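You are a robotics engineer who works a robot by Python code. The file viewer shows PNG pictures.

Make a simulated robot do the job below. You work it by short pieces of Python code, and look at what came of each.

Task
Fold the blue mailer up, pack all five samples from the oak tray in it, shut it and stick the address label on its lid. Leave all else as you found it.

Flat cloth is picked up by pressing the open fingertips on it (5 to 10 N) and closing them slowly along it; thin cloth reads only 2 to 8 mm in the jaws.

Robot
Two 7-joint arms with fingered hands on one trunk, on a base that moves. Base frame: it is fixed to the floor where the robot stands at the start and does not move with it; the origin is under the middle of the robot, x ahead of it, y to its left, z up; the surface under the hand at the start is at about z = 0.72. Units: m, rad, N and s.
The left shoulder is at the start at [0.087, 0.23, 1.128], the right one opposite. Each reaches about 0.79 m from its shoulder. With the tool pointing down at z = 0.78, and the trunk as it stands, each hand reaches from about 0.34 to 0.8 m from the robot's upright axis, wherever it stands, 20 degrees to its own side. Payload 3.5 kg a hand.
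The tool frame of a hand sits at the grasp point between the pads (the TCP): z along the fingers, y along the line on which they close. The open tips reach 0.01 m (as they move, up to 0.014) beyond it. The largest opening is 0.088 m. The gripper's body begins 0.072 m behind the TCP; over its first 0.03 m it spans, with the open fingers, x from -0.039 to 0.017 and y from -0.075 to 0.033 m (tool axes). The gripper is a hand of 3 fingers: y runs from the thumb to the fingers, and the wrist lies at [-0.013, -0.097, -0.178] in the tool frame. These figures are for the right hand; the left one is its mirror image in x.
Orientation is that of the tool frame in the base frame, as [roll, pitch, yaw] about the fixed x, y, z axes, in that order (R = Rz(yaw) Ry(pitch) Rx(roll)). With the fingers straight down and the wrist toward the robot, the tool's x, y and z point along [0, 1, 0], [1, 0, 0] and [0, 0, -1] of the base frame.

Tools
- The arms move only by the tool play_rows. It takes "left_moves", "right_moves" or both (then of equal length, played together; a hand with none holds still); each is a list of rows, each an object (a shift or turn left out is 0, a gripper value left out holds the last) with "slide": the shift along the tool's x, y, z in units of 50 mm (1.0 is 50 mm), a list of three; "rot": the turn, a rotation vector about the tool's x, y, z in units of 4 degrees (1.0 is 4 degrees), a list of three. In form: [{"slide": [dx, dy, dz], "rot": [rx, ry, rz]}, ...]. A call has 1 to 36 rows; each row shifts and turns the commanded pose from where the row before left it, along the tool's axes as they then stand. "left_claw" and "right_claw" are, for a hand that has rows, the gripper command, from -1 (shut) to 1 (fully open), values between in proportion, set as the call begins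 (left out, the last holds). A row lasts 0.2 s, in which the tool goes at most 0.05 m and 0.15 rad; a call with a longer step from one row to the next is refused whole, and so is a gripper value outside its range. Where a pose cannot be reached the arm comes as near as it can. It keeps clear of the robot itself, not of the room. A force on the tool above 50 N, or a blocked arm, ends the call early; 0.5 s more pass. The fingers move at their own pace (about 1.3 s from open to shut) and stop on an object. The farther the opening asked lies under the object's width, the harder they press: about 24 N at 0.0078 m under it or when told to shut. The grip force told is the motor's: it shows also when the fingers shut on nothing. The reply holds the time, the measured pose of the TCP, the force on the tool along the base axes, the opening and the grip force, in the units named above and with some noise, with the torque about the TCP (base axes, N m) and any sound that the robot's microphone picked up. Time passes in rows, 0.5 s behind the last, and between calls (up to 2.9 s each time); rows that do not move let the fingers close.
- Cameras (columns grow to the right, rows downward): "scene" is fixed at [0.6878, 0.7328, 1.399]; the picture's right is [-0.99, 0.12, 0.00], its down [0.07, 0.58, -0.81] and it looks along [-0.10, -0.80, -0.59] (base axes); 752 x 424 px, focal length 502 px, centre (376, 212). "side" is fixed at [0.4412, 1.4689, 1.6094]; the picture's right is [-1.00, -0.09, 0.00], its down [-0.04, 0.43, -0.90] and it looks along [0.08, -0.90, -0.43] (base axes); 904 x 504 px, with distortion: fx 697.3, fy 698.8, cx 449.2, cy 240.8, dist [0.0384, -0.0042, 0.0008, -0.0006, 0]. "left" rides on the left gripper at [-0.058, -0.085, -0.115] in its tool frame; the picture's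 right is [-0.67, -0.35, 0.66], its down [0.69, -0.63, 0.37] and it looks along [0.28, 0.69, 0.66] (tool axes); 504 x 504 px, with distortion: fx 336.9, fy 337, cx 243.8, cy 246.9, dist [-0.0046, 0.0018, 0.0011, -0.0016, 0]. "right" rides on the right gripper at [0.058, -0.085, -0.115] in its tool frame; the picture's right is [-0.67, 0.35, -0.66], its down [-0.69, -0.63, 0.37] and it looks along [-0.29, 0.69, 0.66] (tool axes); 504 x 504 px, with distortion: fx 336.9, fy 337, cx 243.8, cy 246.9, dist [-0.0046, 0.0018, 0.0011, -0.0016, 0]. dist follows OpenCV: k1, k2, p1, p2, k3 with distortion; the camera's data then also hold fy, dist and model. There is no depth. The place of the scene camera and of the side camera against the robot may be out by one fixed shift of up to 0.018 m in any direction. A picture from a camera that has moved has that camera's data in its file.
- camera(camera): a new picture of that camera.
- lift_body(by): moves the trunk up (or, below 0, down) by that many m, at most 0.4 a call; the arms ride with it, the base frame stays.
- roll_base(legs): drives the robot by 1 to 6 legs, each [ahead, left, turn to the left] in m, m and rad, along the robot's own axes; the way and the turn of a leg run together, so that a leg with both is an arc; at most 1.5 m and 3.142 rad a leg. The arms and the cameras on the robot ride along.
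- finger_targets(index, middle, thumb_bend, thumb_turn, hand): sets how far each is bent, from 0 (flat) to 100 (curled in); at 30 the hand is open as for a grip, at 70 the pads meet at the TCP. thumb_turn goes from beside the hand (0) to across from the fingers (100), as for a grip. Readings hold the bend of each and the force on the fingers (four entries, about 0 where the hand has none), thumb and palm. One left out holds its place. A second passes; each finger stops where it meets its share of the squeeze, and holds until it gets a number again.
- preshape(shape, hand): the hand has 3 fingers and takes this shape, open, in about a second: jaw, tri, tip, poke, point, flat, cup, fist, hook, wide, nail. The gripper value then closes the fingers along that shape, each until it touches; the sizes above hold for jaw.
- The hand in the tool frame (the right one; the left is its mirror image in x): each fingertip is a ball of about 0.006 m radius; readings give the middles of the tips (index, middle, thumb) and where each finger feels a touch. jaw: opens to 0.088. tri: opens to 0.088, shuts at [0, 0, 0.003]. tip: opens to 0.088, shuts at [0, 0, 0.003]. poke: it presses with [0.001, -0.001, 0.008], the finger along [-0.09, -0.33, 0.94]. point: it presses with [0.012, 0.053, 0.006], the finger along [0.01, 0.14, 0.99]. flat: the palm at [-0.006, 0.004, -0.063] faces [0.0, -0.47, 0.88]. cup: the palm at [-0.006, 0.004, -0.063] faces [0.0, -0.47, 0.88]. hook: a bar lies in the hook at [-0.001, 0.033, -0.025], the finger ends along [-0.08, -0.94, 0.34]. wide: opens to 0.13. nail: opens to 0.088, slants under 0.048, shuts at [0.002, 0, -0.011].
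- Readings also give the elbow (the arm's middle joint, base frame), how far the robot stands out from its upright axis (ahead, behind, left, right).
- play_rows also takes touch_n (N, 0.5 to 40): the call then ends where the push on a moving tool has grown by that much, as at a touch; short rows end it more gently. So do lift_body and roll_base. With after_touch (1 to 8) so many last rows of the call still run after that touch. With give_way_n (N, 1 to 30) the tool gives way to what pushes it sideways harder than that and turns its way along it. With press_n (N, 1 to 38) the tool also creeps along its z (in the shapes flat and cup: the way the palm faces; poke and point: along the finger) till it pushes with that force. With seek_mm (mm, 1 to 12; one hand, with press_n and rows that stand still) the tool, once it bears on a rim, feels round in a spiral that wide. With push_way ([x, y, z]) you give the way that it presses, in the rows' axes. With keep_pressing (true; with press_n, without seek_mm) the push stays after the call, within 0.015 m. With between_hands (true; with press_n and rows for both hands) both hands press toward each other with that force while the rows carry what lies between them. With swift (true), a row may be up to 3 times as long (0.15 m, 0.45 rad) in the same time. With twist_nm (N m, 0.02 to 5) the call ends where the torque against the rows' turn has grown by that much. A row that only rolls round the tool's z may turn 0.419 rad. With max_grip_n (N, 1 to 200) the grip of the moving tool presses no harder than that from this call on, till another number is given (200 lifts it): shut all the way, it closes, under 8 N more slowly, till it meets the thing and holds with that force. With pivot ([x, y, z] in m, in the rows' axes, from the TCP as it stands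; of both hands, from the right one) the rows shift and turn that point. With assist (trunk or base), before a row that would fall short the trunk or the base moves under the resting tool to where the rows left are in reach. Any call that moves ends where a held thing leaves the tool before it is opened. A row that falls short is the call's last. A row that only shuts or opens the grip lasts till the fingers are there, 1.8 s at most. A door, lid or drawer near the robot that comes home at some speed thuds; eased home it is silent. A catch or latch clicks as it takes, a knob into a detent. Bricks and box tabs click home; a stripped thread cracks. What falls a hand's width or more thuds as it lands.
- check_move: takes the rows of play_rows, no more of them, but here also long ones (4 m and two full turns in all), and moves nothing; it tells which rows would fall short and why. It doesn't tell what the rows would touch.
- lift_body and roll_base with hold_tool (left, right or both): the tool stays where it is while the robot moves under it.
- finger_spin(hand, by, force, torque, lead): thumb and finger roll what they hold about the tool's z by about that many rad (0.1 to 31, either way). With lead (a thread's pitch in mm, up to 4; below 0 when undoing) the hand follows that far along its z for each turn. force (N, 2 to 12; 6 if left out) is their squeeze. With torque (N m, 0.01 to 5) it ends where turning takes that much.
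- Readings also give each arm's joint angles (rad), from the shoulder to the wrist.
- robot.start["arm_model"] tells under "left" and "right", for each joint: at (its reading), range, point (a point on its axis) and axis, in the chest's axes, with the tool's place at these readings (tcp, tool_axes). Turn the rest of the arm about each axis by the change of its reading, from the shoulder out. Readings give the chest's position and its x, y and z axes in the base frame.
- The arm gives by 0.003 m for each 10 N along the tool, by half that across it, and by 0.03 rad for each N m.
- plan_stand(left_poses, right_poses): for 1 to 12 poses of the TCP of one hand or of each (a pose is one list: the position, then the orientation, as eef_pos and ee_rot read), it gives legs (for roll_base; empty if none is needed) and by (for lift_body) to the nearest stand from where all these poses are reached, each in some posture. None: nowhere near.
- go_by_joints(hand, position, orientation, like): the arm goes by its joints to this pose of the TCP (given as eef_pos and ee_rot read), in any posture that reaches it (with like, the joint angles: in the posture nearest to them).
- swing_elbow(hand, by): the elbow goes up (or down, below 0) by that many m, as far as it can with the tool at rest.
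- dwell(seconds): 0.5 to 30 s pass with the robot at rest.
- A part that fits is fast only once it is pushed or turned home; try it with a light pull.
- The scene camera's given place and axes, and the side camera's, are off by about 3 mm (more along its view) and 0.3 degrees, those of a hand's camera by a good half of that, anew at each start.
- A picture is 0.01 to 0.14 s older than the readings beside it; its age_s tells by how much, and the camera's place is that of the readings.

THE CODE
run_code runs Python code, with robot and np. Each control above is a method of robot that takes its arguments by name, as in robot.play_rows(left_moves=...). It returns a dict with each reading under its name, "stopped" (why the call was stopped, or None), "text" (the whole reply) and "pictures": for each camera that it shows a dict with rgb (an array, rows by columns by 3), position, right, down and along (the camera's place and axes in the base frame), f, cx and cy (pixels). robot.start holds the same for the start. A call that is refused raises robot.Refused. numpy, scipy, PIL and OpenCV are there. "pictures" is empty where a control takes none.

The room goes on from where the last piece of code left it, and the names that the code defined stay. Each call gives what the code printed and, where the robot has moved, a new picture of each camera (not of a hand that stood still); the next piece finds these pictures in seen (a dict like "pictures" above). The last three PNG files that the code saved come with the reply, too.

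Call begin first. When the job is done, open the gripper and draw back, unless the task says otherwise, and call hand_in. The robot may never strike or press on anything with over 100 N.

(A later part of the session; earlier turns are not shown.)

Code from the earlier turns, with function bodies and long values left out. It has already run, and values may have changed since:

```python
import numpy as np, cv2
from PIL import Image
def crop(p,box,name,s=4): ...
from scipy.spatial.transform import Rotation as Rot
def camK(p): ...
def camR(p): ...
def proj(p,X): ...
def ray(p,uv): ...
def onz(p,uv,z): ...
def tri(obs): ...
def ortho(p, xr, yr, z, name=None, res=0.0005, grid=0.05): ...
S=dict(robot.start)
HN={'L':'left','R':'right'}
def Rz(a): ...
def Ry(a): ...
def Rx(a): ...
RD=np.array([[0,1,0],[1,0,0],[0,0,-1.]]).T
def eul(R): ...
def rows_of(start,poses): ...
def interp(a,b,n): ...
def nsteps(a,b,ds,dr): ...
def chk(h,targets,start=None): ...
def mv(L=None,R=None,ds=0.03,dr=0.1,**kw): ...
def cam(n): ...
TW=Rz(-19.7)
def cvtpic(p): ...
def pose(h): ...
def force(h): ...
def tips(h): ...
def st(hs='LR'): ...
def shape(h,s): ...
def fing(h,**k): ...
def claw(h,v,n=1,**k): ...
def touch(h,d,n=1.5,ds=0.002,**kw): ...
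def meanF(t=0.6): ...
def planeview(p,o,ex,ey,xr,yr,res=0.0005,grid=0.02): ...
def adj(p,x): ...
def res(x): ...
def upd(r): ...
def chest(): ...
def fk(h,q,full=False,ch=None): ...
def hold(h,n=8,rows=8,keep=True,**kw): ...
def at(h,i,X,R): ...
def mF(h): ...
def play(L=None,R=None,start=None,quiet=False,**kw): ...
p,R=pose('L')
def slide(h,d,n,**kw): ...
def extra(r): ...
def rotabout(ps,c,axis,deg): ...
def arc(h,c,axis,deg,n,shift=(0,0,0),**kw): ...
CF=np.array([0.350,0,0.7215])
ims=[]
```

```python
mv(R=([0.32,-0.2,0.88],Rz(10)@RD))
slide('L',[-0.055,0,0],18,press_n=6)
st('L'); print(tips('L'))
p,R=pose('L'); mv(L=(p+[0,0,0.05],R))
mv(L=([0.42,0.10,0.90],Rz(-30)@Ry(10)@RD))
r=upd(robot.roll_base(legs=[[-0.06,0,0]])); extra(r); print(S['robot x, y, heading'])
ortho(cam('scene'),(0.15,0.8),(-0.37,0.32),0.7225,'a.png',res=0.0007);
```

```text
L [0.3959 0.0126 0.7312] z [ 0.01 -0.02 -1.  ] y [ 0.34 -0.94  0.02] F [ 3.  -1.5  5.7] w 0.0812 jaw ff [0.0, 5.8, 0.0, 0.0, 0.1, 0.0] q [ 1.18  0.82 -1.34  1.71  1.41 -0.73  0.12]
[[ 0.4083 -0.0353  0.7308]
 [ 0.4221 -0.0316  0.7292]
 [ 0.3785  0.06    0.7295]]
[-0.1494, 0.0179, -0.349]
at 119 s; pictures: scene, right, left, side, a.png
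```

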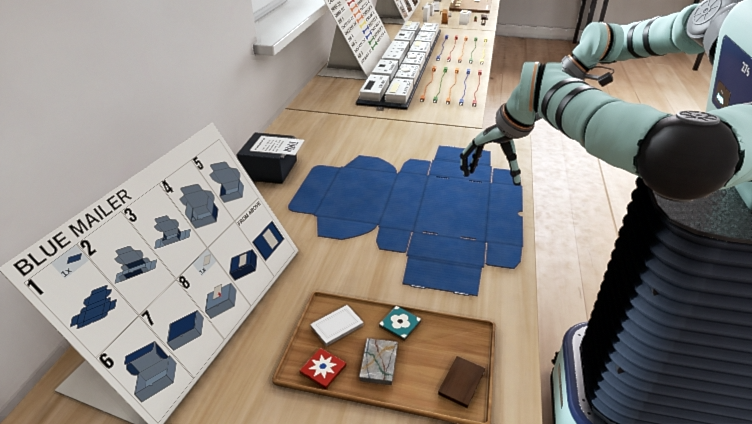

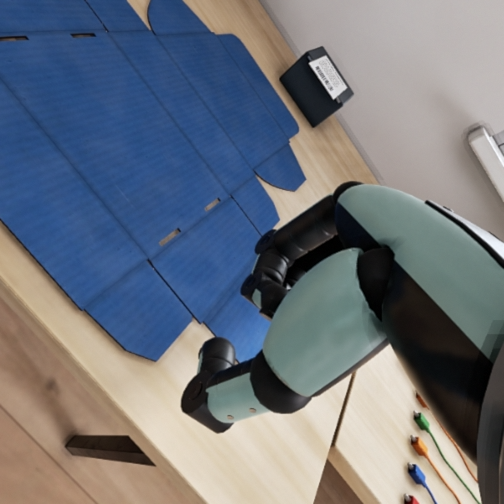

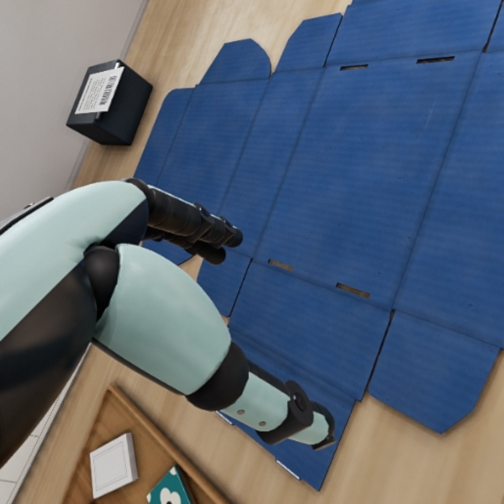

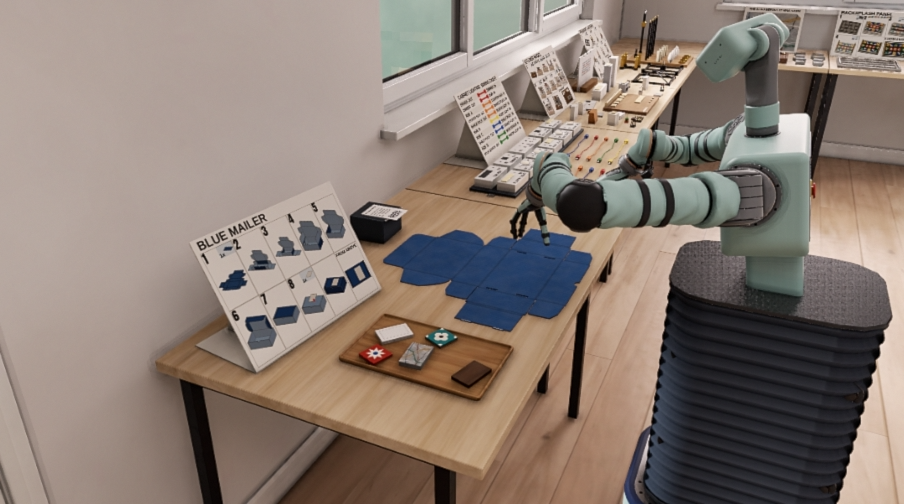

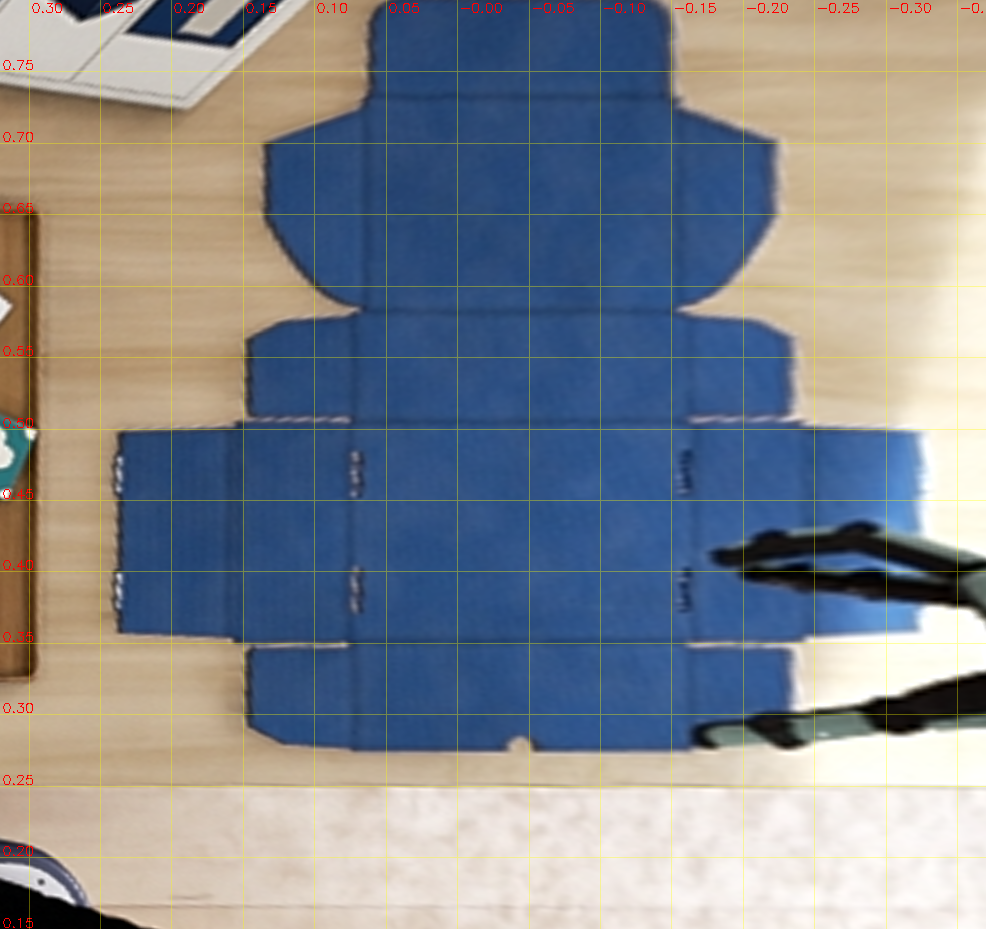

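```python
def paddle(h,b=20):
    shape(h,'flat'); fing(h,index=b,middle=b); meanF(0.5)
    print(h,S[HN[h]+'_fingertips'],S[HN[h]+'_bend'])
paddle('L')
def at2(h,X,R):
    t=np.array(S[HN[h]+'_fingertips'][:2]).mean(0)
    return (np.array(X,float)-R@t,R)
def tip2(h): return tips(h)[:2].mean(0)
RL=Rz(-35)@Ry(-10)@RD
mv(L=at2('L',[0.41,-0.045,0.80],RL))
mv(L=at2('L',[0.41,-0.045,0.736],RL))
touch('L',[0,0,-0.015],n=2); hold('L',4,keep=False); st('L'); print(tips('L'),S.get('left_touch'))
slide('L',[-0.02,0,0],8,press_n=4); st('L')
ortho(cam('scene'),(0.15,0.8),(-0.37,0.32),0.7225,'a.png',res=0.001);
```

```text
L [[-0.0064, 0.0606, -0.0026], [0.0086, 0.0636, 0.0004], [-0.0353, 0.0456, -0.0386]] [20.0, 20.0, 72.0, 18.0]
  >> stopped in row 7 (left hand): touch
L [ 0.3609 -0.0121  0.7156] z [ 0.15 -0.1  -0.98] y [ 0.81 -0.56  0.18] F [1.4 0.1 2.4] w 0.0333 fingers ff [0.0, 1.8, 0.1, 0.0, 0.1, 0.0] q [ 1.07  0.7  -1.34  1.77  0.52 -0.93  1.35]
[[ 0.4058 -0.0511  0.729 ]
 [ 0.4179 -0.0403  0.7279]
 [ 0.3732 -0.0633  0.7619]] [None, [0.0089, 0.063, 0.0049], None]
L [ 0.341  -0.0116  0.7151] z [ 0.15 -0.1  -0.98] y [ 0.8  -0.56  0.19] F [1.7 1.  5.2] w 0.0333 fingers ff [0.0, 6.2, 0.1, 0.0, 0.0, 0.0] q [ 1.03  0.71 -1.33  1.83  0.48 -0.99  1.38]
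at 133 s; pictures: scene, left, side, a.png
```

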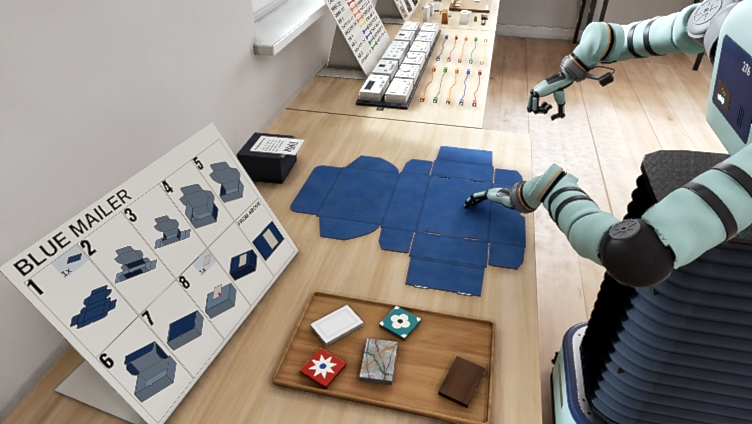

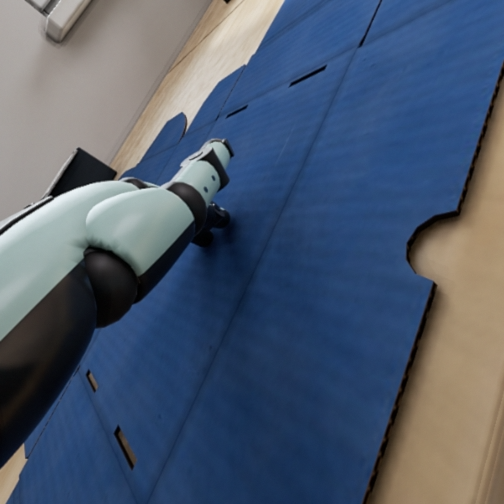

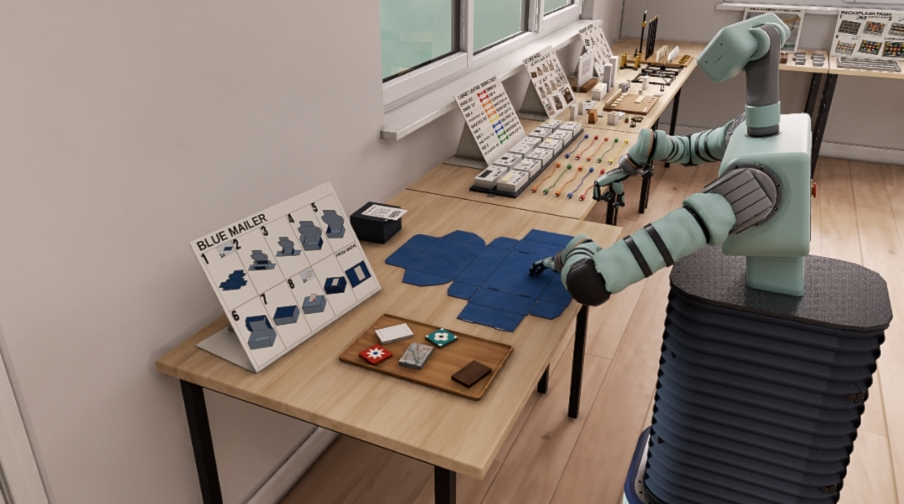

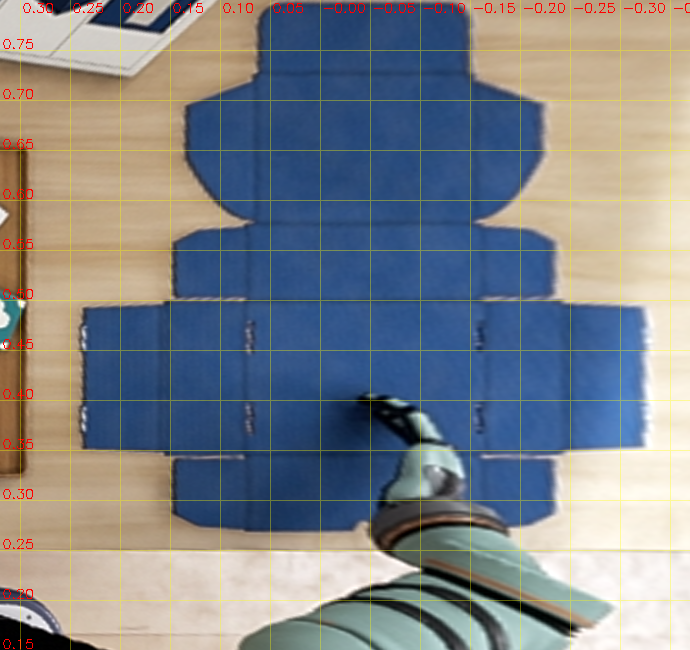

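```python
hold('L',12,keep=False); st('L')
slide('L',[-0.02,0,0],14,press_n=12); st('L'); print(S.get('left_touch'),S['left_fingertips'])
ortho(cam('scene'),(0.15,0.8),(-0.37,0.32),0.7225,'a.png',res=0.001);
```

```text
L [ 0.3402 -0.0133  0.7127] z [ 0.17 -0.12 -0.98] y [ 0.8  -0.56  0.2 ] F [-2.6 -3.1 10.8] w 0.0327 fingers ff [0.0, 11.0, 0.1, 0.0, 0.0, 0.0] q [ 1.01  0.7  -1.33  1.82  0.45 -0.97  1.38]
L [ 0.3245 -0.0124  0.7114] z [ 0.17 -0.11 -0.98] y [ 0.8  -0.57  0.2 ] F [ 3.2 -3.  12.2] w 0.0326 fingers ff [0.9, 11.1, 0.0, 0.0, 0.1, 0.0] q [ 0.97  0.71 -1.32  1.88  0.42 -1.02  1.41]
[[-0.007, 0.0625, 0.0009], [0.0119, 0.0687, 0.0022], None] [[-0.0069, 0.0627, -0.005], [0.0115, 0.0684, -0.0021], [-0.035, 0.047, -0.0385]]
at 138 s; pictures: scene, left, side, a.png
```

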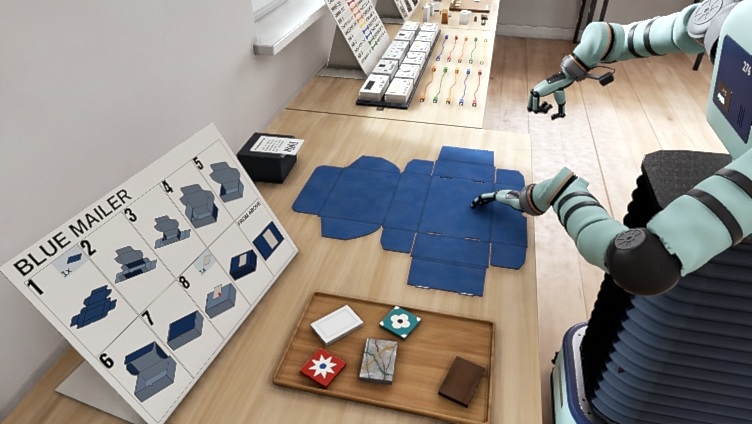

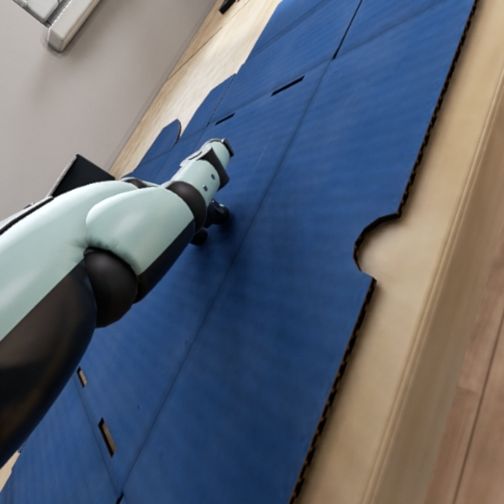

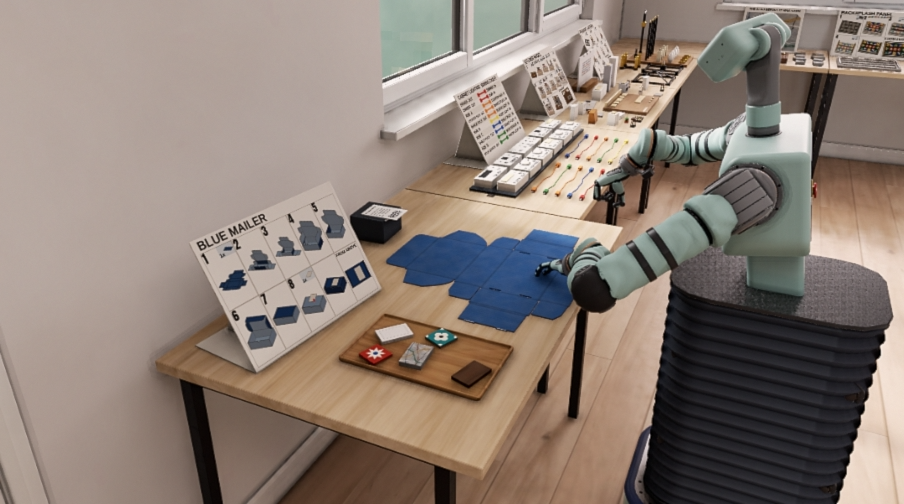

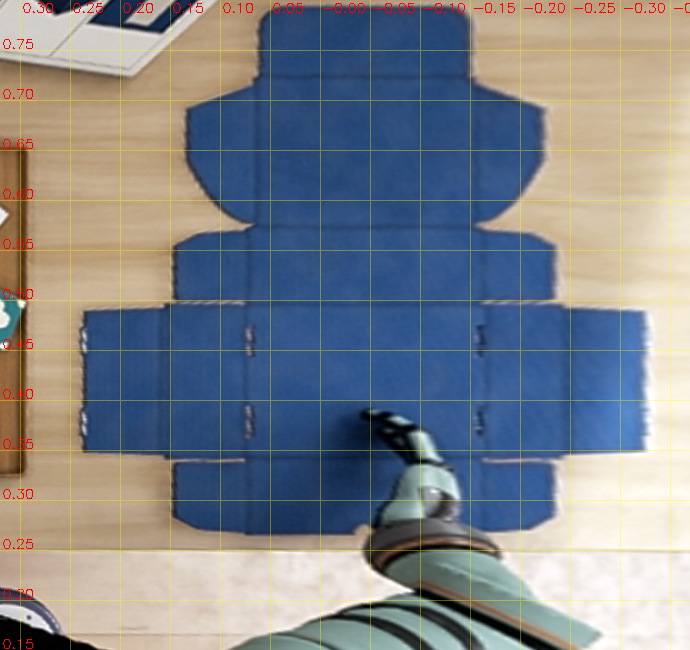

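```python
p,R=pose('L'); mv(L=(p+[0,0,0.07],R))
shape('L','poke'); shape('R','poke'); meanF(0.6)
RLp=Rz(-5)@RD; RRp=Rz(5)@RD
mv(L=at('L',0,[0.505,0.20,0.80],RLp),R=at('R',0,[0.505,-0.29,0.80],RRp))
mv(L=at('L',0,[0.505,0.20,0.733],RLp),R=at('R',0,[0.505,-0.29,0.733],RRp))
touch('L',[0,0,-0.012],n=1.5,ds=0.001); touch('R',[0,0,-0.012],n=1.5,ds=0.001)
print(tips('L')[0],tips('R')[0]); st()
def slide2(dL,dR,n,**kw):
    k={}
    for h,d in (('L',dL),('R',dR)):
        R=pose(h)[1]; s=list(map(float,R.T@np.array(d,float)/n/0.05)); k[HN[h]+'_moves']=[{'slide':s,'rot':[0,0,0]}]*n
    r=upd(robot.play_rows(**k,**kw)); extra(r); return r
slide2([-0.03,0,0],[-0.03,0,0],15,press_n=1.2)
print(tips('L')[0],tips('R')[0]); st()
ortho(cam('scene'),(0.15,0.8),(-0.37,0.32),0.7225,'a.png',res=0.001);
```

```text
>> stopped in row 11 (left hand): touch
  >> stopped in row 8 (right hand): touch
[0.5034 0.1984 0.7268] [ 0.5095 -0.2891  0.727 ]
L [0.5042 0.2011 0.7296] z [ 0.    0.01 -1.  ] y [ 1.   -0.09  0.  ] F [ 0.  -0.4  0. ] w 0.0002 poke ff [0.0, 0.0, 0.1, 0.1, 0.1, 0.1] q [ 1.19  0.87 -1.26  1.29  1.06 -0.86  1.11]
R [ 0.5079 -0.2916  0.7298] z [-0. -0. -1.] y [ 1.    0.08 -0.  ] F [0.1 0.4 1.7] w 0.0 poke ff [1.5, 0.0, 0.0, 0.0, 0.0, 0.0] q [ 0.89  0.7  -0.61  1.23  0.96 -1.11  0.76]
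[0.4725 0.1984 0.726 ] [ 0.4787 -0.2885  0.7271]
L [0.4733 0.2011 0.7288] z [ 0.    0.01 -1.  ] y [ 1.   -0.09  0.  ] F [-0.3  0.6  0.9] w 0.0002 poke ff [1.3, 0.0, 0.1, 0.0, 0.1, 0.0] q [ 1.13  0.95 -1.24  1.46  0.98 -0.92  1.24]
R [ 0.4772 -0.2906  0.7305] z [-0. -0. -1.] y [ 1.    0.08 -0.  ] F [-0.5 -0.5  0. ] w 0.0 poke ff [0.2, 0.1, 0.1, 0.0, 0.0, 0.1] q [ 0.8   0.75 -0.6   1.41  0.94 -1.17  0.86]
at 155 s; pictures: scene, right, left, side, a.png
```

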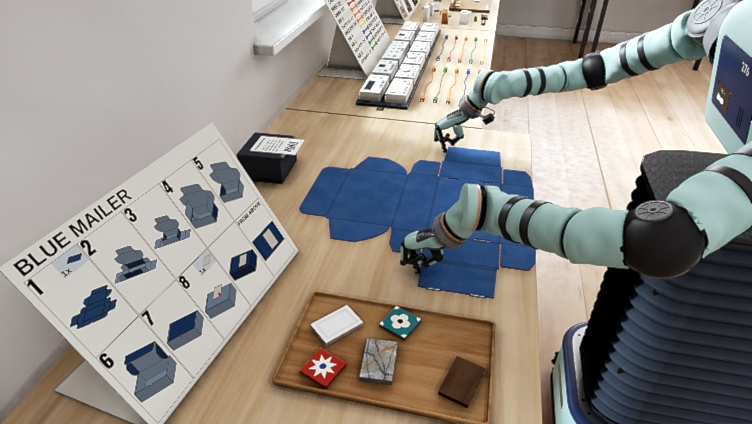

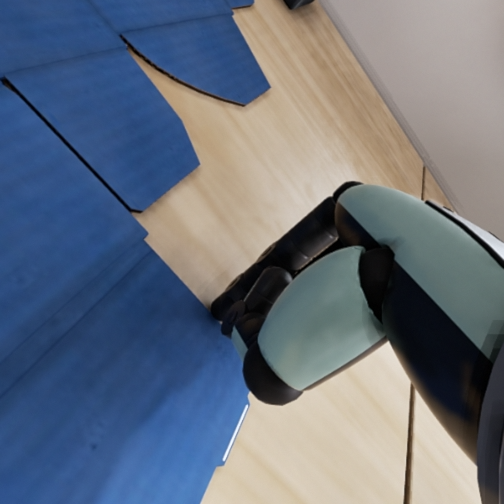

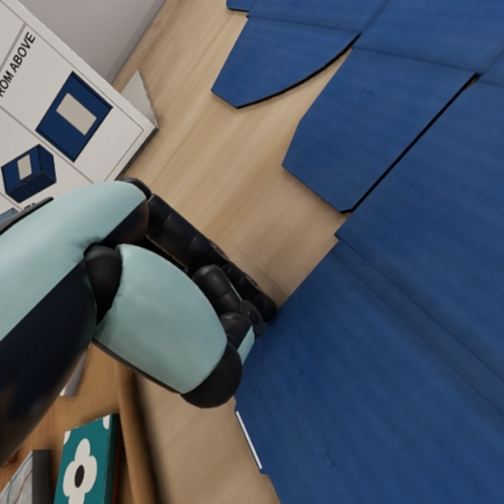

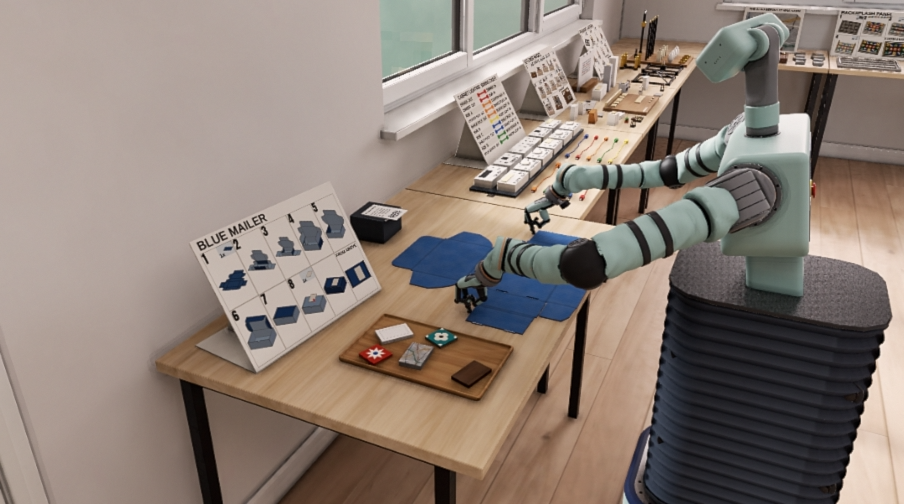

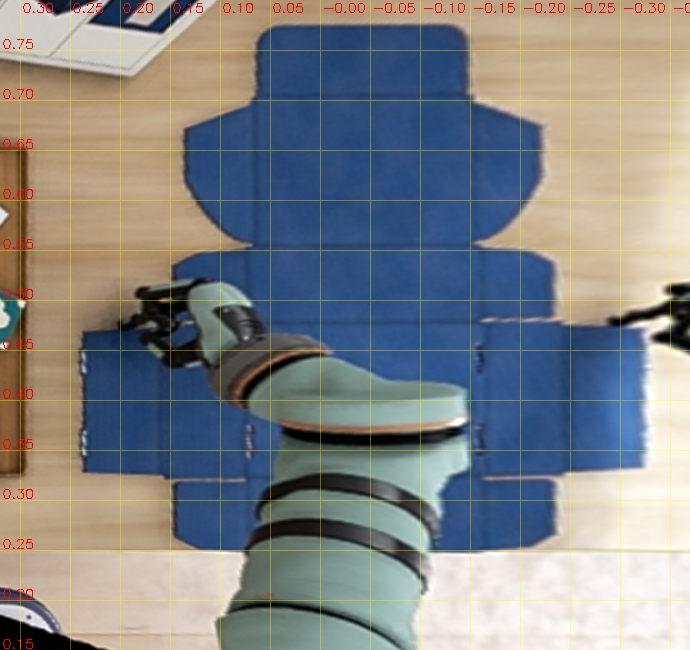

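```python
slide2([-0.033,0,0],[-0.038,0,0],16,press_n=1.2)
print(tips('L')[0],tips('R')[0])
slide2([0.004,0,0.05],[0.004,0,0.05],4)
mv(L=([0.33,0.14,0.90],Rz(-20)@Ry(15)@RD),R=([0.33,-0.23,0.90],Rz(20)@Ry(15)@RD))
a=ortho(cam('left'),(0.18,0.6),(-0.25,0.2),0.7225,res=0.0007)
b=ortho(cam('right'),(0.18,0.6),(-0.29,0.16),0.7225,res=0.0007)
Image.fromarray(np.hstack([a,b])).save('a.png')
```

```text
[0.4389 0.198  0.7259] [ 0.4383 -0.2891  0.7272]
at 162 s; pictures: scene, right, left, side, a.png
```

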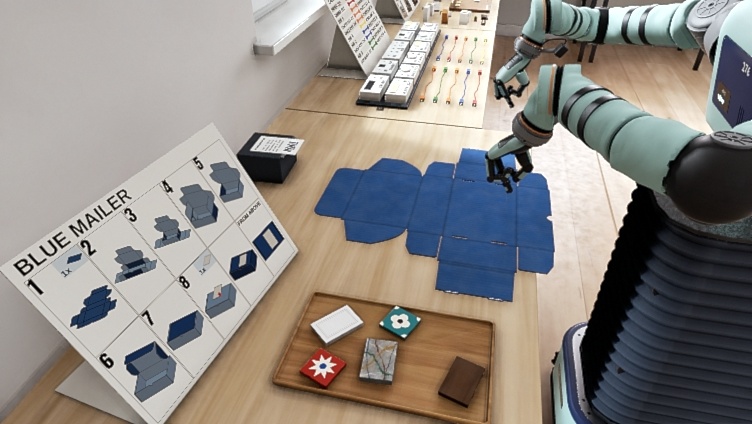

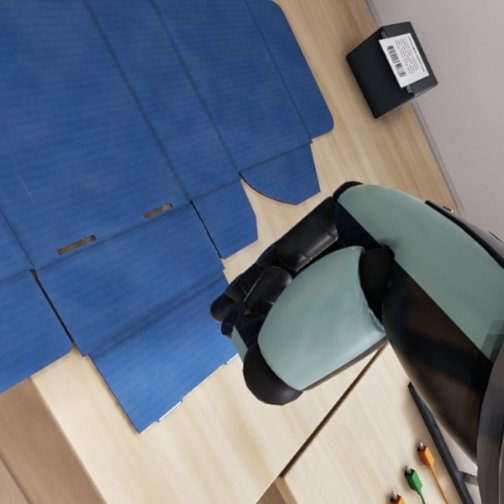

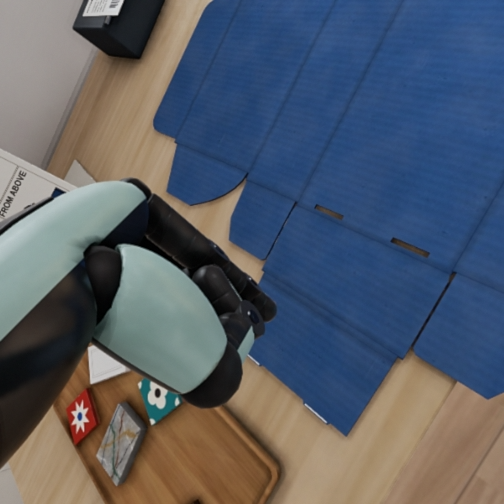

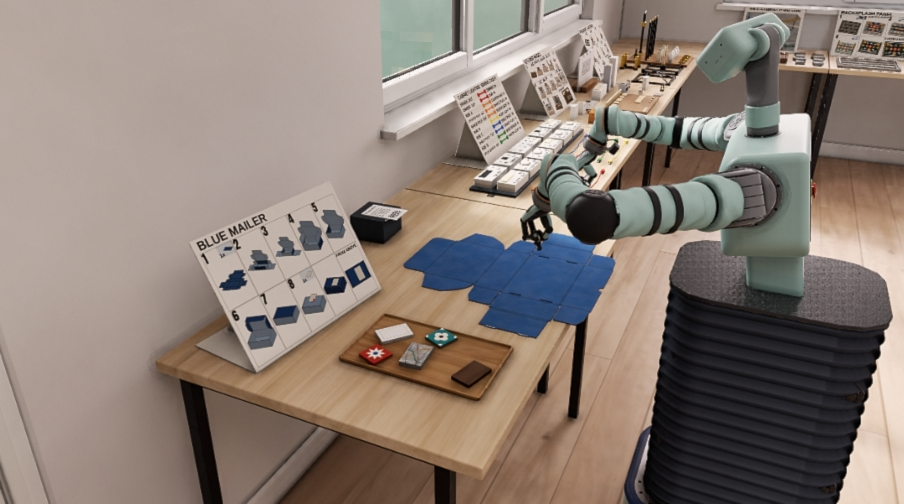

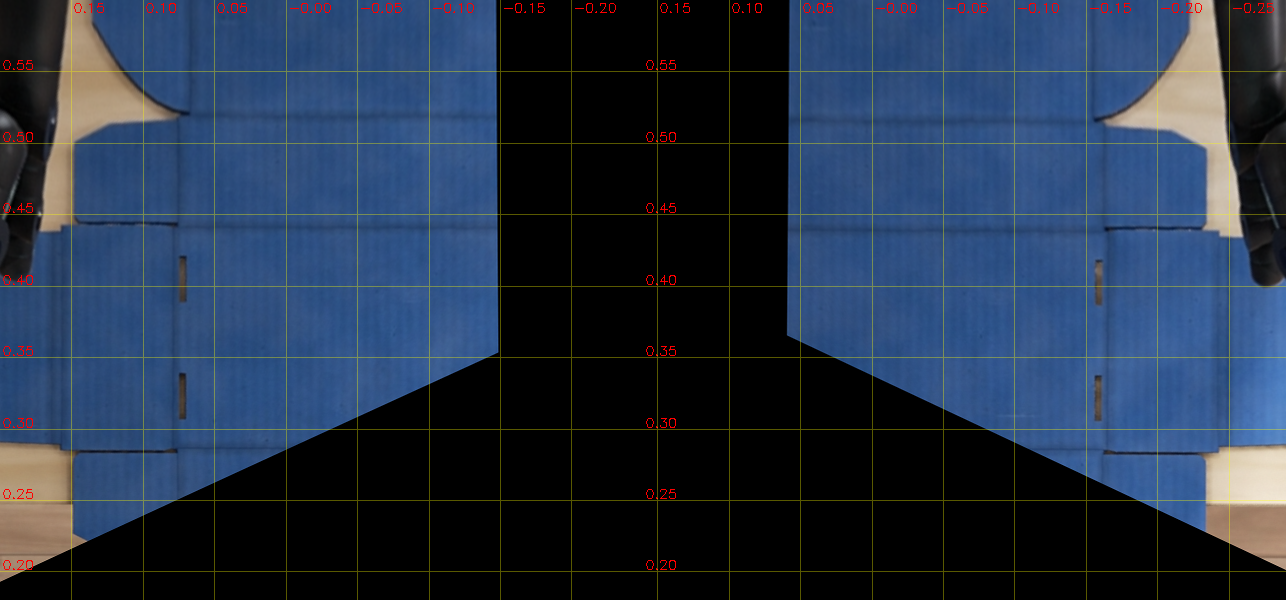

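```python
BX=dict(x=0.3628,y=-0.043,yaw=0,z=0.7212,pitch=0,roll=0,F=0,B=0,eFL=0,eFR=0,eBL=0,eBR=0,L=0,R=0,L1=0,L2=0,R1=0,R2=0,lid=0,tuck=0,dL=0,dR=0)
A_,B_=0.0775,0.1215
def Hm(R=np.eye(3),t=(0,0,0)):
    M=np.eye(4); M[:3,:3]=R; M[:3,3]=t; return M
def child(M,t,dirdeg,ang):  # panel frame: x away from hinge, y along hinge, z inner face
    return M@Hm(Rz(dirdeg)@Ry(-ang),t)
def frames(b):
    M=Hm(Rz(b['yaw'])@Ry(b['pitch'])@Rx(b['roll']),(b['x'],b['y'],b['z'])); f={'base':M}
    f['F']=child(M,(-A_,0,0),180,b['F']); f['B']=child(M,(A_,0,0),0,b['B'])
    f['eFL']=child(f['F'],(0,-0.1185,0),-90,b['eFL']); f['eFR']=child(f['F'],(0,0.1185,0),90,b['eFR'])
    f['eBL']=child(f['B'],(0,0.1185,0),90,b['eBL']); f['eBR']=child(f['B'],(0,-0.1185,0),-90,b['eBR'])
    for s,sg in (('L',1),('R',-1)):
        f[s]=child(M,(0,sg*B_,0),90*sg,b[s]); f[s+'1']=child(f[s],(0.078,0,0),0,b[s+'1']); f[s+'2']=child(f[s+'1'],(0.007,0,0),0,b[s+'2'])
    f['lid']=child(f['B'],(0.077,0,0),0,b['lid']); f['tuck']=child(f['lid'],(0.150,0,0),0,b['tuck'])
    f['dL']=child(f['lid'],(0,0.110,0),90,b['dL']); f['dR']=child(f['lid'],(0,-0.110,0),-90,b['dR'])
    return f
def rect(l,w,w2=None): w2=w2 or w; return [(0,-w),(l,-w2),(l,w2),(0,w)]
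EAR=[(0,0.003),(0.073,0.003),(0.073,0.060),(0.049,0.072),(0,0.0745)]
DUST=[(0,0.002),(0.015,0.006),(0.03,0.015),(0.048,0.034),(0.068,0.063),(0.068,0.118),(0,0.142)]
neg=lambda P:[(a,-b) for a,b in P]
POLY={'base':[(-A_,-B_),(A_,-B_),(A_,B_),(-A_,B_)],'F':rect(0.076,0.1185),'B':rect(0.077,0.1185),'eFL':EAR,'eFR':neg(EAR),'eBL':neg(EAR),'eBR':EAR,
 'L':rect(0.078,0.078),'R':rect(0.078,0.078),'L1':rect(0.007,0.074),'R1':rect(0.007,0.074),'L2':rect(0.075,0.074,0.071),'R2':rect(0.075,0.074,0.071),
 'lid':rect(0.15,0.110),'tuck':[(0,-0.106),(0.055,-0.106),(0.066,-0.101),(0.071,-0.09),(0.071,0.09),(0.066,0.101),(0.055,0.106),(0,0.106)],'dL':neg(DUST),'dR':DUST}
def pt(b,n,u,v,w=0): return (frames(b)[n]@np.array([u,v,w,1.]))[:3]
def polys(b):
    f=frames(b); return {n:(np.array([(u,v,0,1.) for u,v in P])@f[n].T)[:,:3] for n,P in POLY.items()}
def over(p,b=None,box=None,s=2,pts=(),only=None):
    im=p['rgb']; box=box or (0,0,im.shape[1],im.shape[0])
    im=np.ascontiguousarray(cv2.resize(im[box[1]:box[3],box[0]:box[2]],None,fx=s,fy=s,interpolation=cv2.INTER_CUBIC))
    cv=lambda uv:np.round((uv-np.array(box[:2])+0.5)*s-0.5).astype(int)
    if b:
        for n,P in polys(b).items():
            if only and n not in only: continue
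            Q=np.vstack([np.linspace(P[i],P[(i+1)%len(P)],8) for i in range(len(P))]); uv=proj(p,Q); u=cv(uv)
            for i in range(len(u)-1):
                if uv[i,0]>-9000 and uv[i+1,0]>-9000: cv2.line(im,tuple(map(int,u[i])),tuple(map(int,u[i+1])),(255,255,0),1,cv2.LINE_AA)
    for X in pts:
        cv2.circle(im,tuple(map(int,cv(proj(p,X))[0])),4,(255,0,0),1)
    return im
def save(ims,name='a.png'):
    if not isinstance(ims,list): ims=[ims]
    H=max(i.shape[0] for i in ims)
    Image.fromarray(np.hstack([np.pad(i,((0,H-i.shape[0]),(0,4),(0,0))) for i in ims])).save(name)
r=upd(robot.roll_base(legs=[[-0.07,0,0]])); extra(r)
shape('L','jaw'); shape('R','nail'); claw('R',-0.1,6); fing('R',index=0,middle=0); meanF(0.6); print(S['right_fingertips'])
RL=Rz(-80)@Ry(-1.5)@RD
RR=Rz(5)@Ry(-20)@RD
print(chk('L',[(np.array([0.36,0.015,0.85]),RL),(np.array([0.36,0.015,0.73]),RL)]))
print(chk('R',[at('R',2,[0.19,-0.11,0.80],RR),at('R',2,[0.19,-0.11,0.709],RR),at('R',2,[0.217,-0.11,0.709],RR)]))
```

```text
[[0.0089, 0.0724, -0.0149], [-0.0093, 0.0411, -0.0052], [0.002, -0.0264, -0.0107]]
every row is in reach
left fingertips at the last pose, as now bent (base frame): [[0.331, -0.153, 0.728], [0.345, -0.158, 0.728], [0.352, -0.058, 0.728]]
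every row is in reach
right fingertips at the last pose, as now bent (base frame): [[0.258, -0.192, 0.744], [0.228, -0.203, 0.725], [0.168, -0.177, 0.708]]
at 169 s; pictures: scene, right, left, side
```

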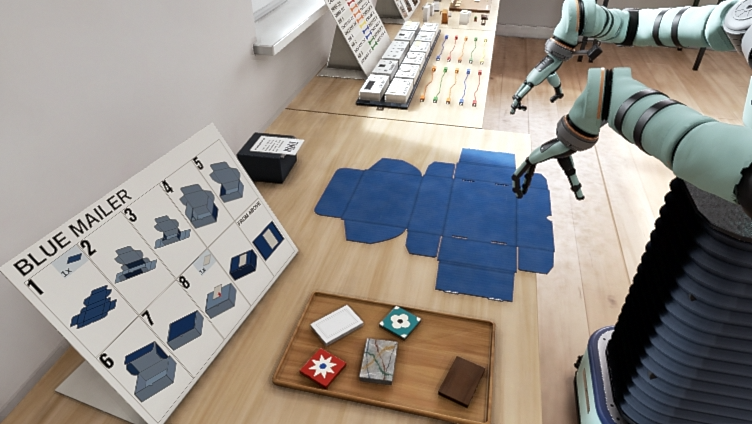

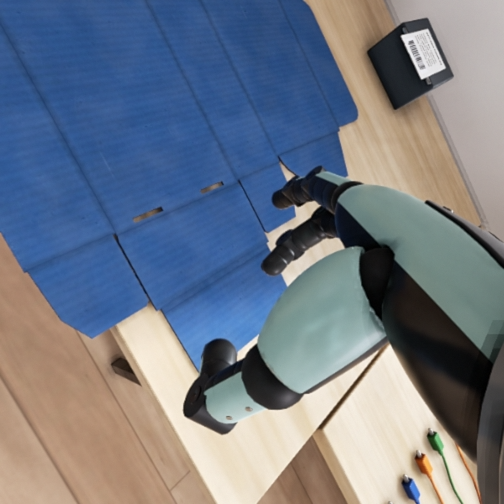

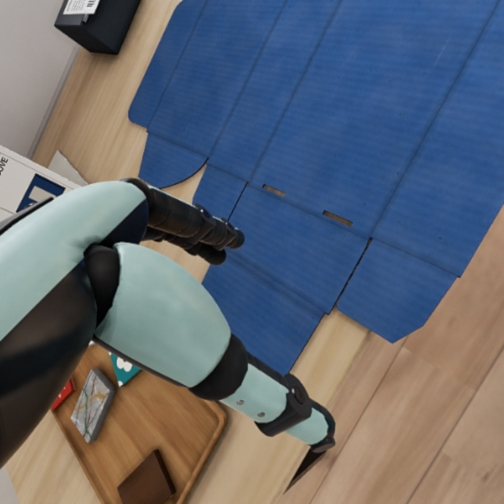

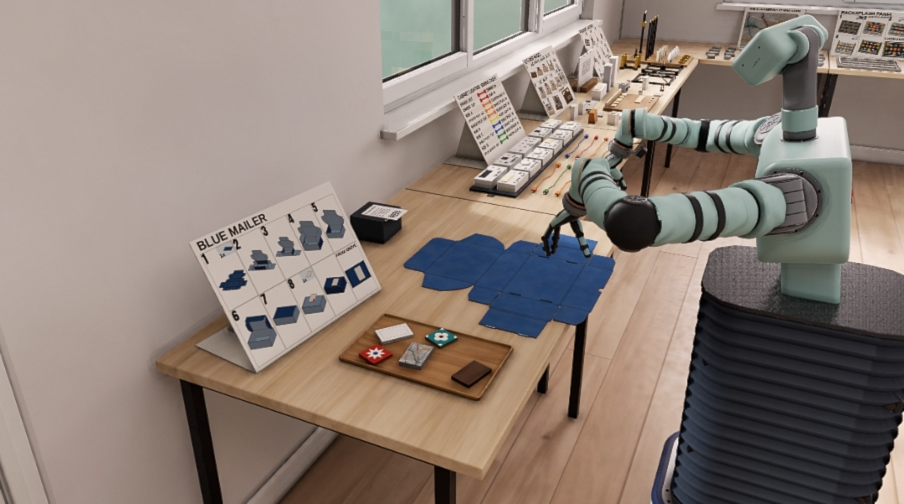

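```python
fing('R',index=0,middle=0); meanF(1.0); print(S['right_fingertips'],S['right_bend'])
mv(L=([0.36,0.015,0.82],RL),R=at('R',2,[0.19,-0.115,0.80],RR))
mv(L=([0.36,0.015,0.738],RL))
touch('L',[0,0,-0.015],n=2); hold('L',10); st('L')
t=tips('R'); print(t)
assert t[1,2]-t[2,2]>0.03
mv(R=at('R',2,[0.19,-0.115,0.709],RR),ds=0.015)
mv(R=at('R',2,[0.218,-0.115,0.709],RR),ds=0.005,touch_n=3)
st('R'); print(tips('R'))
save([over(cam('right'),BX,s=1.5)])
```

```text
[[0.0097, 0.0804, -0.0207], [-0.01, 0.0895, -0.0163], [0.0006, -0.0273, -0.0109]] [1.0, 0.0, 38.0, 100.0]
  >> stopped in row 5 (left hand): touch
L [0.3623 0.0142 0.7313] z [ 0.01 -0.03 -1.  ] y [ 0.18 -0.98  0.03] F [-0.8  2.3 10. ] w 0.0788 jaw ff [0.0, 4.8, 0.1, 0.0, 5.4, 0.1] q [ 1.14  0.54 -0.98  1.11  1.87 -1.1  -0.58]
[[ 0.2862 -0.0955  0.8451]
 [ 0.2974 -0.1132  0.8431]
 [ 0.1904 -0.1125  0.8   ]]
R [ 0.2482 -0.1142  0.7076] z [ 0.34  0.03 -0.94] y [0.94 0.08 0.34] F [ 0.1  0.1 -0.1] w 0.0925 fingers ff [0.0, 0.0, 0.0, 0.0, 0.0, 0.0] q [ 0.67  0.66 -1.16  1.98  0.13 -1.52  1.88]
[[ 0.3156 -0.0989  0.7547]
 [ 0.3266 -0.1167  0.7528]
 [ 0.2198 -0.1151  0.7091]]
at 183 s; pictures: scene, right, left, side, a.png
```

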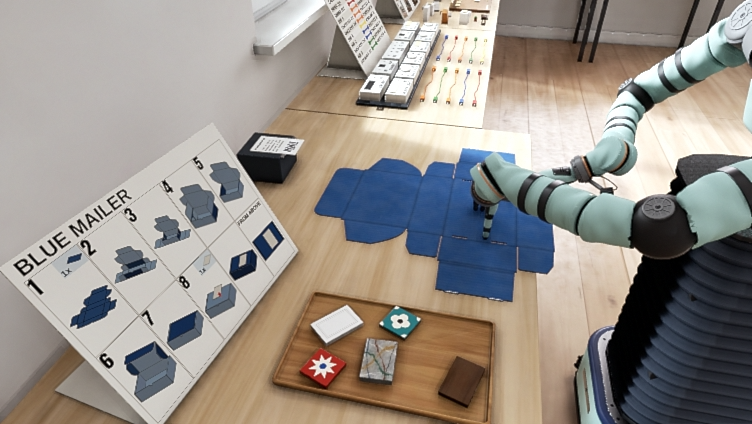

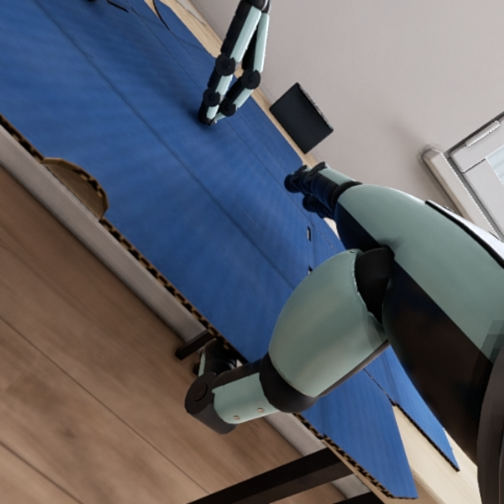

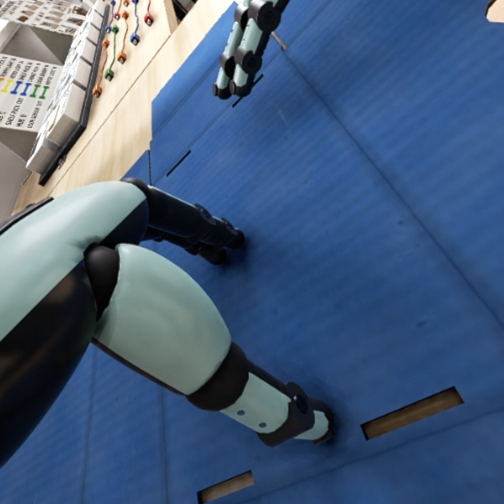

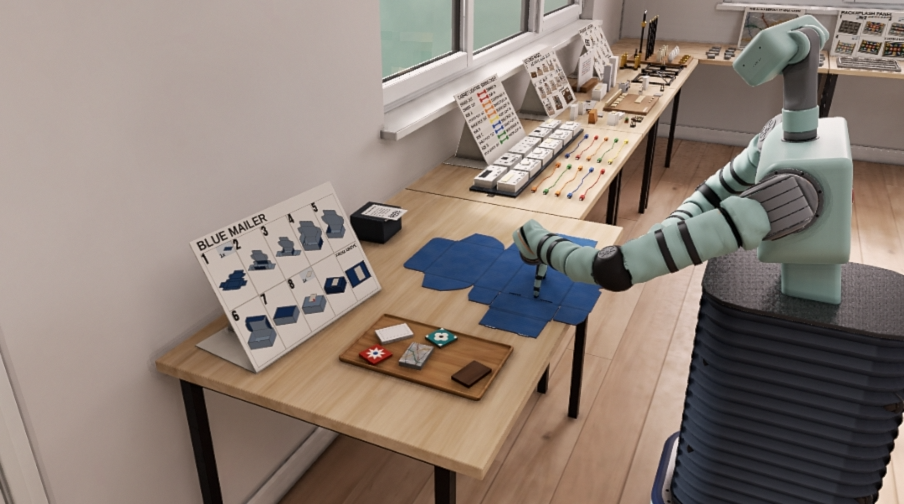

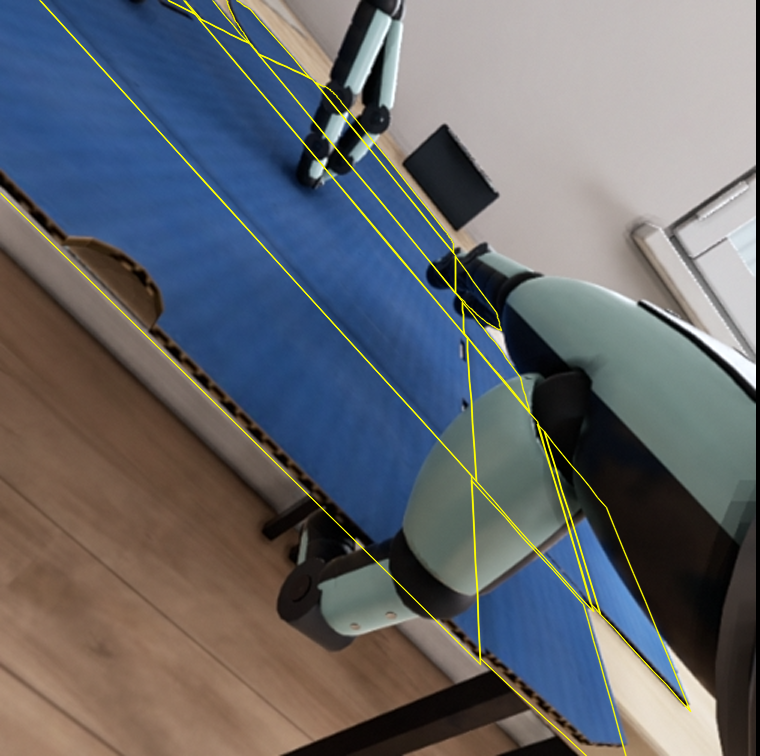

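```python
def withb(**k): b=dict(BX); b.update(k); return b
def path(h,ps,ds=0.01,dr=0.06,**kw):
    out=[]; a=pose(h)
    for q in ps:
        out+=interp(a,q,nsteps(a,q,ds,dr)); a=q
    return play(**{h:out},**kw)
def fw(th,u=0.065,w=-0.0073):
    X=pt(withb(F=th),'F',u,0.072,w)
    return at('R',2,X,Rz(5)@Ry(np.interp(th,[0,90,140],[-20,0,15]))@RD)
path('R',[fw(t) for t in range(0,51,4)],touch_n=8)
meanF(1.0); print(tips('R')[2],mF('R'),S['right_finger forces'],mF('L'))
i1=cam('scene'); i1b=cam('right')
path('R',[fw(t) for t in range(44,-5,-4)]); meanF(1.0); print(tips('R')[2],mF('R'),S['right_finger forces'])
i2=cam('scene')
save([over(i1,withb(F=48),(440,140,620,310),3,only=['F','eFL','eFR','base']),over(i2,withb(F=20),(440,140,620,310),3,only=['F','eFL','eFR','base'])])
```

```text
[ 0.2322 -0.1184  0.7623] [-2.2561 -1.6788 -3.56  ] [0.0, 0.1, 0.0, 0.1, 4.2, 0.1] [1.7909 1.406  9.94  ]
[ 0.2231 -0.115   0.7108] [-0.1432 -0.1044  0.11  ] [0.1, 0.1, 0.0, 0.0, 0.0, 0.1]
at 194 s; pictures: scene, right, side, a.png
```

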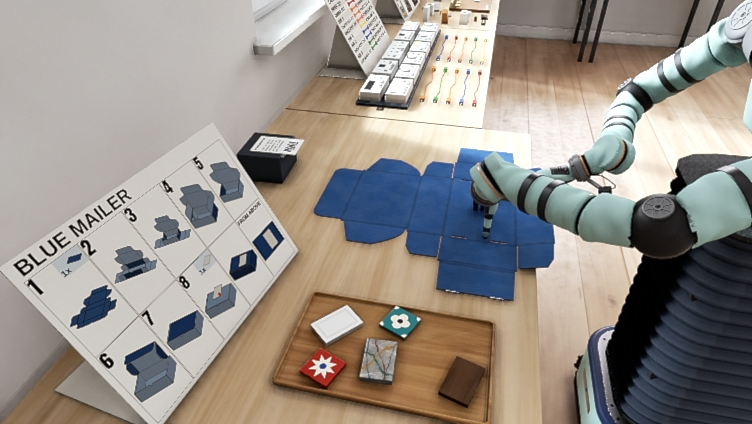

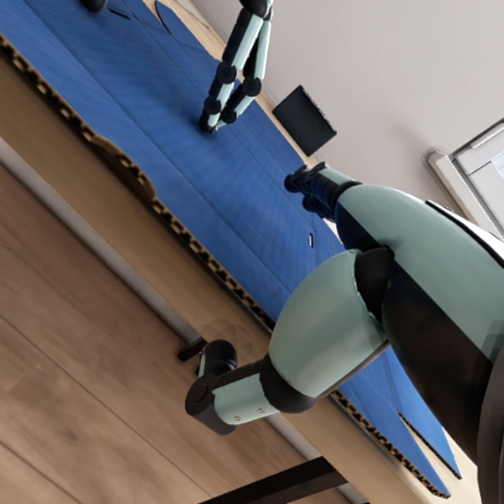

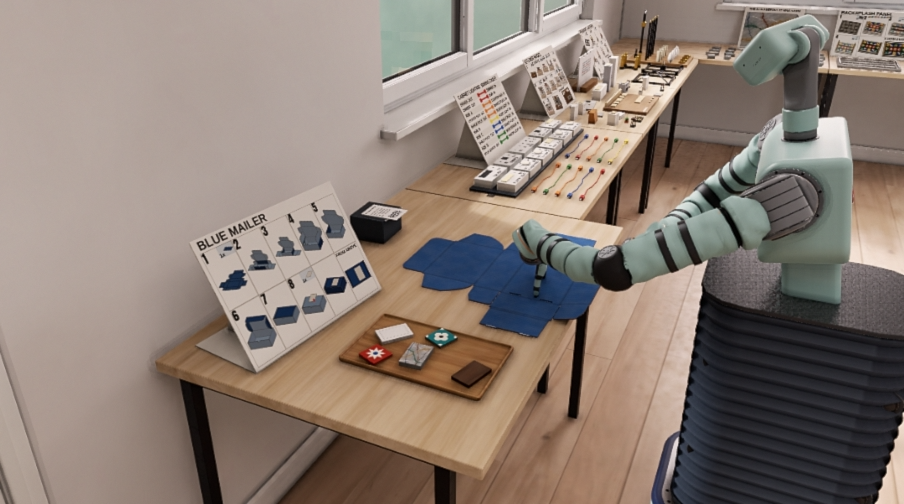

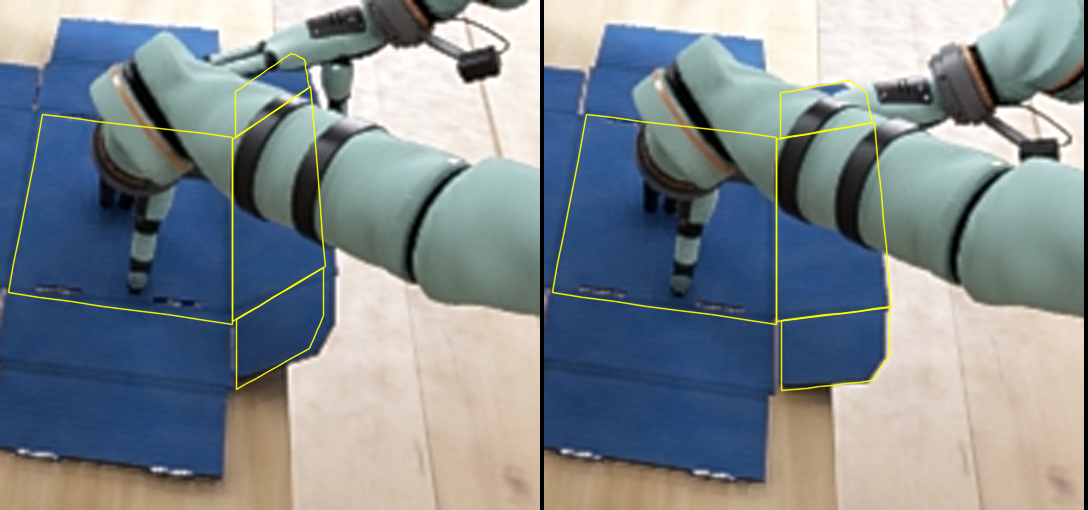

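```python
mv(R=at('R',2,[0.185,-0.115,0.715],RR),ds=0.01)
mv(R=at('R',2,[0.185,-0.13,0.82],RR),ds=0.02)
p,R=pose('L'); mv(L=(p+[0,0,0.06],R))
mv(L=([0.30,0.12,0.90],Rz(-20)@Ry(15)@RD),R=([0.33,-0.25,0.90],Rz(20)@Ry(15)@RD))
def settle(h,**k):
    for i in range(3):
        a=np.array(S[HN[h]+'_fingertips']); fing(h,**k)
        if np.abs(np.array(S[HN[h]+'_fingertips'])-a).max()<0.003: break
    print(h,S[HN[h]+'_fingertips'],S[HN[h]+'_bend'])
shape('L','poke'); shape('R','hook'); meanF(0.6); settle('R',thumb_bend=100,thumb_turn=100)
r=upd(robot.roll_base(legs=[[0.08,0,0]])); extra(r); print(TW.T@np.r_[S['robot x, y, heading'][:2],0],S['robot x, y, heading'])
a=ortho(cam('left'),(0.18,0.6),(-0.25,0.2),0.7225,res=0.0007)
b=ortho(cam('right'),(0.28,0.75),(-0.29,0.16),0.7225,res=0.0007)
save([a,b])
```

```text
R [[0.007, 0.0283, -0.0128], [-0.0085, 0.0309, -0.0077], [0.03, 0.0327, -0.0368]] [59.0, 53.0, 100.0, 19.0]
[-0.1417 -0.0321  0.    ] [-0.1442, 0.0175, -0.345]
at 211 s; pictures: scene, right, left, side, a.png
```

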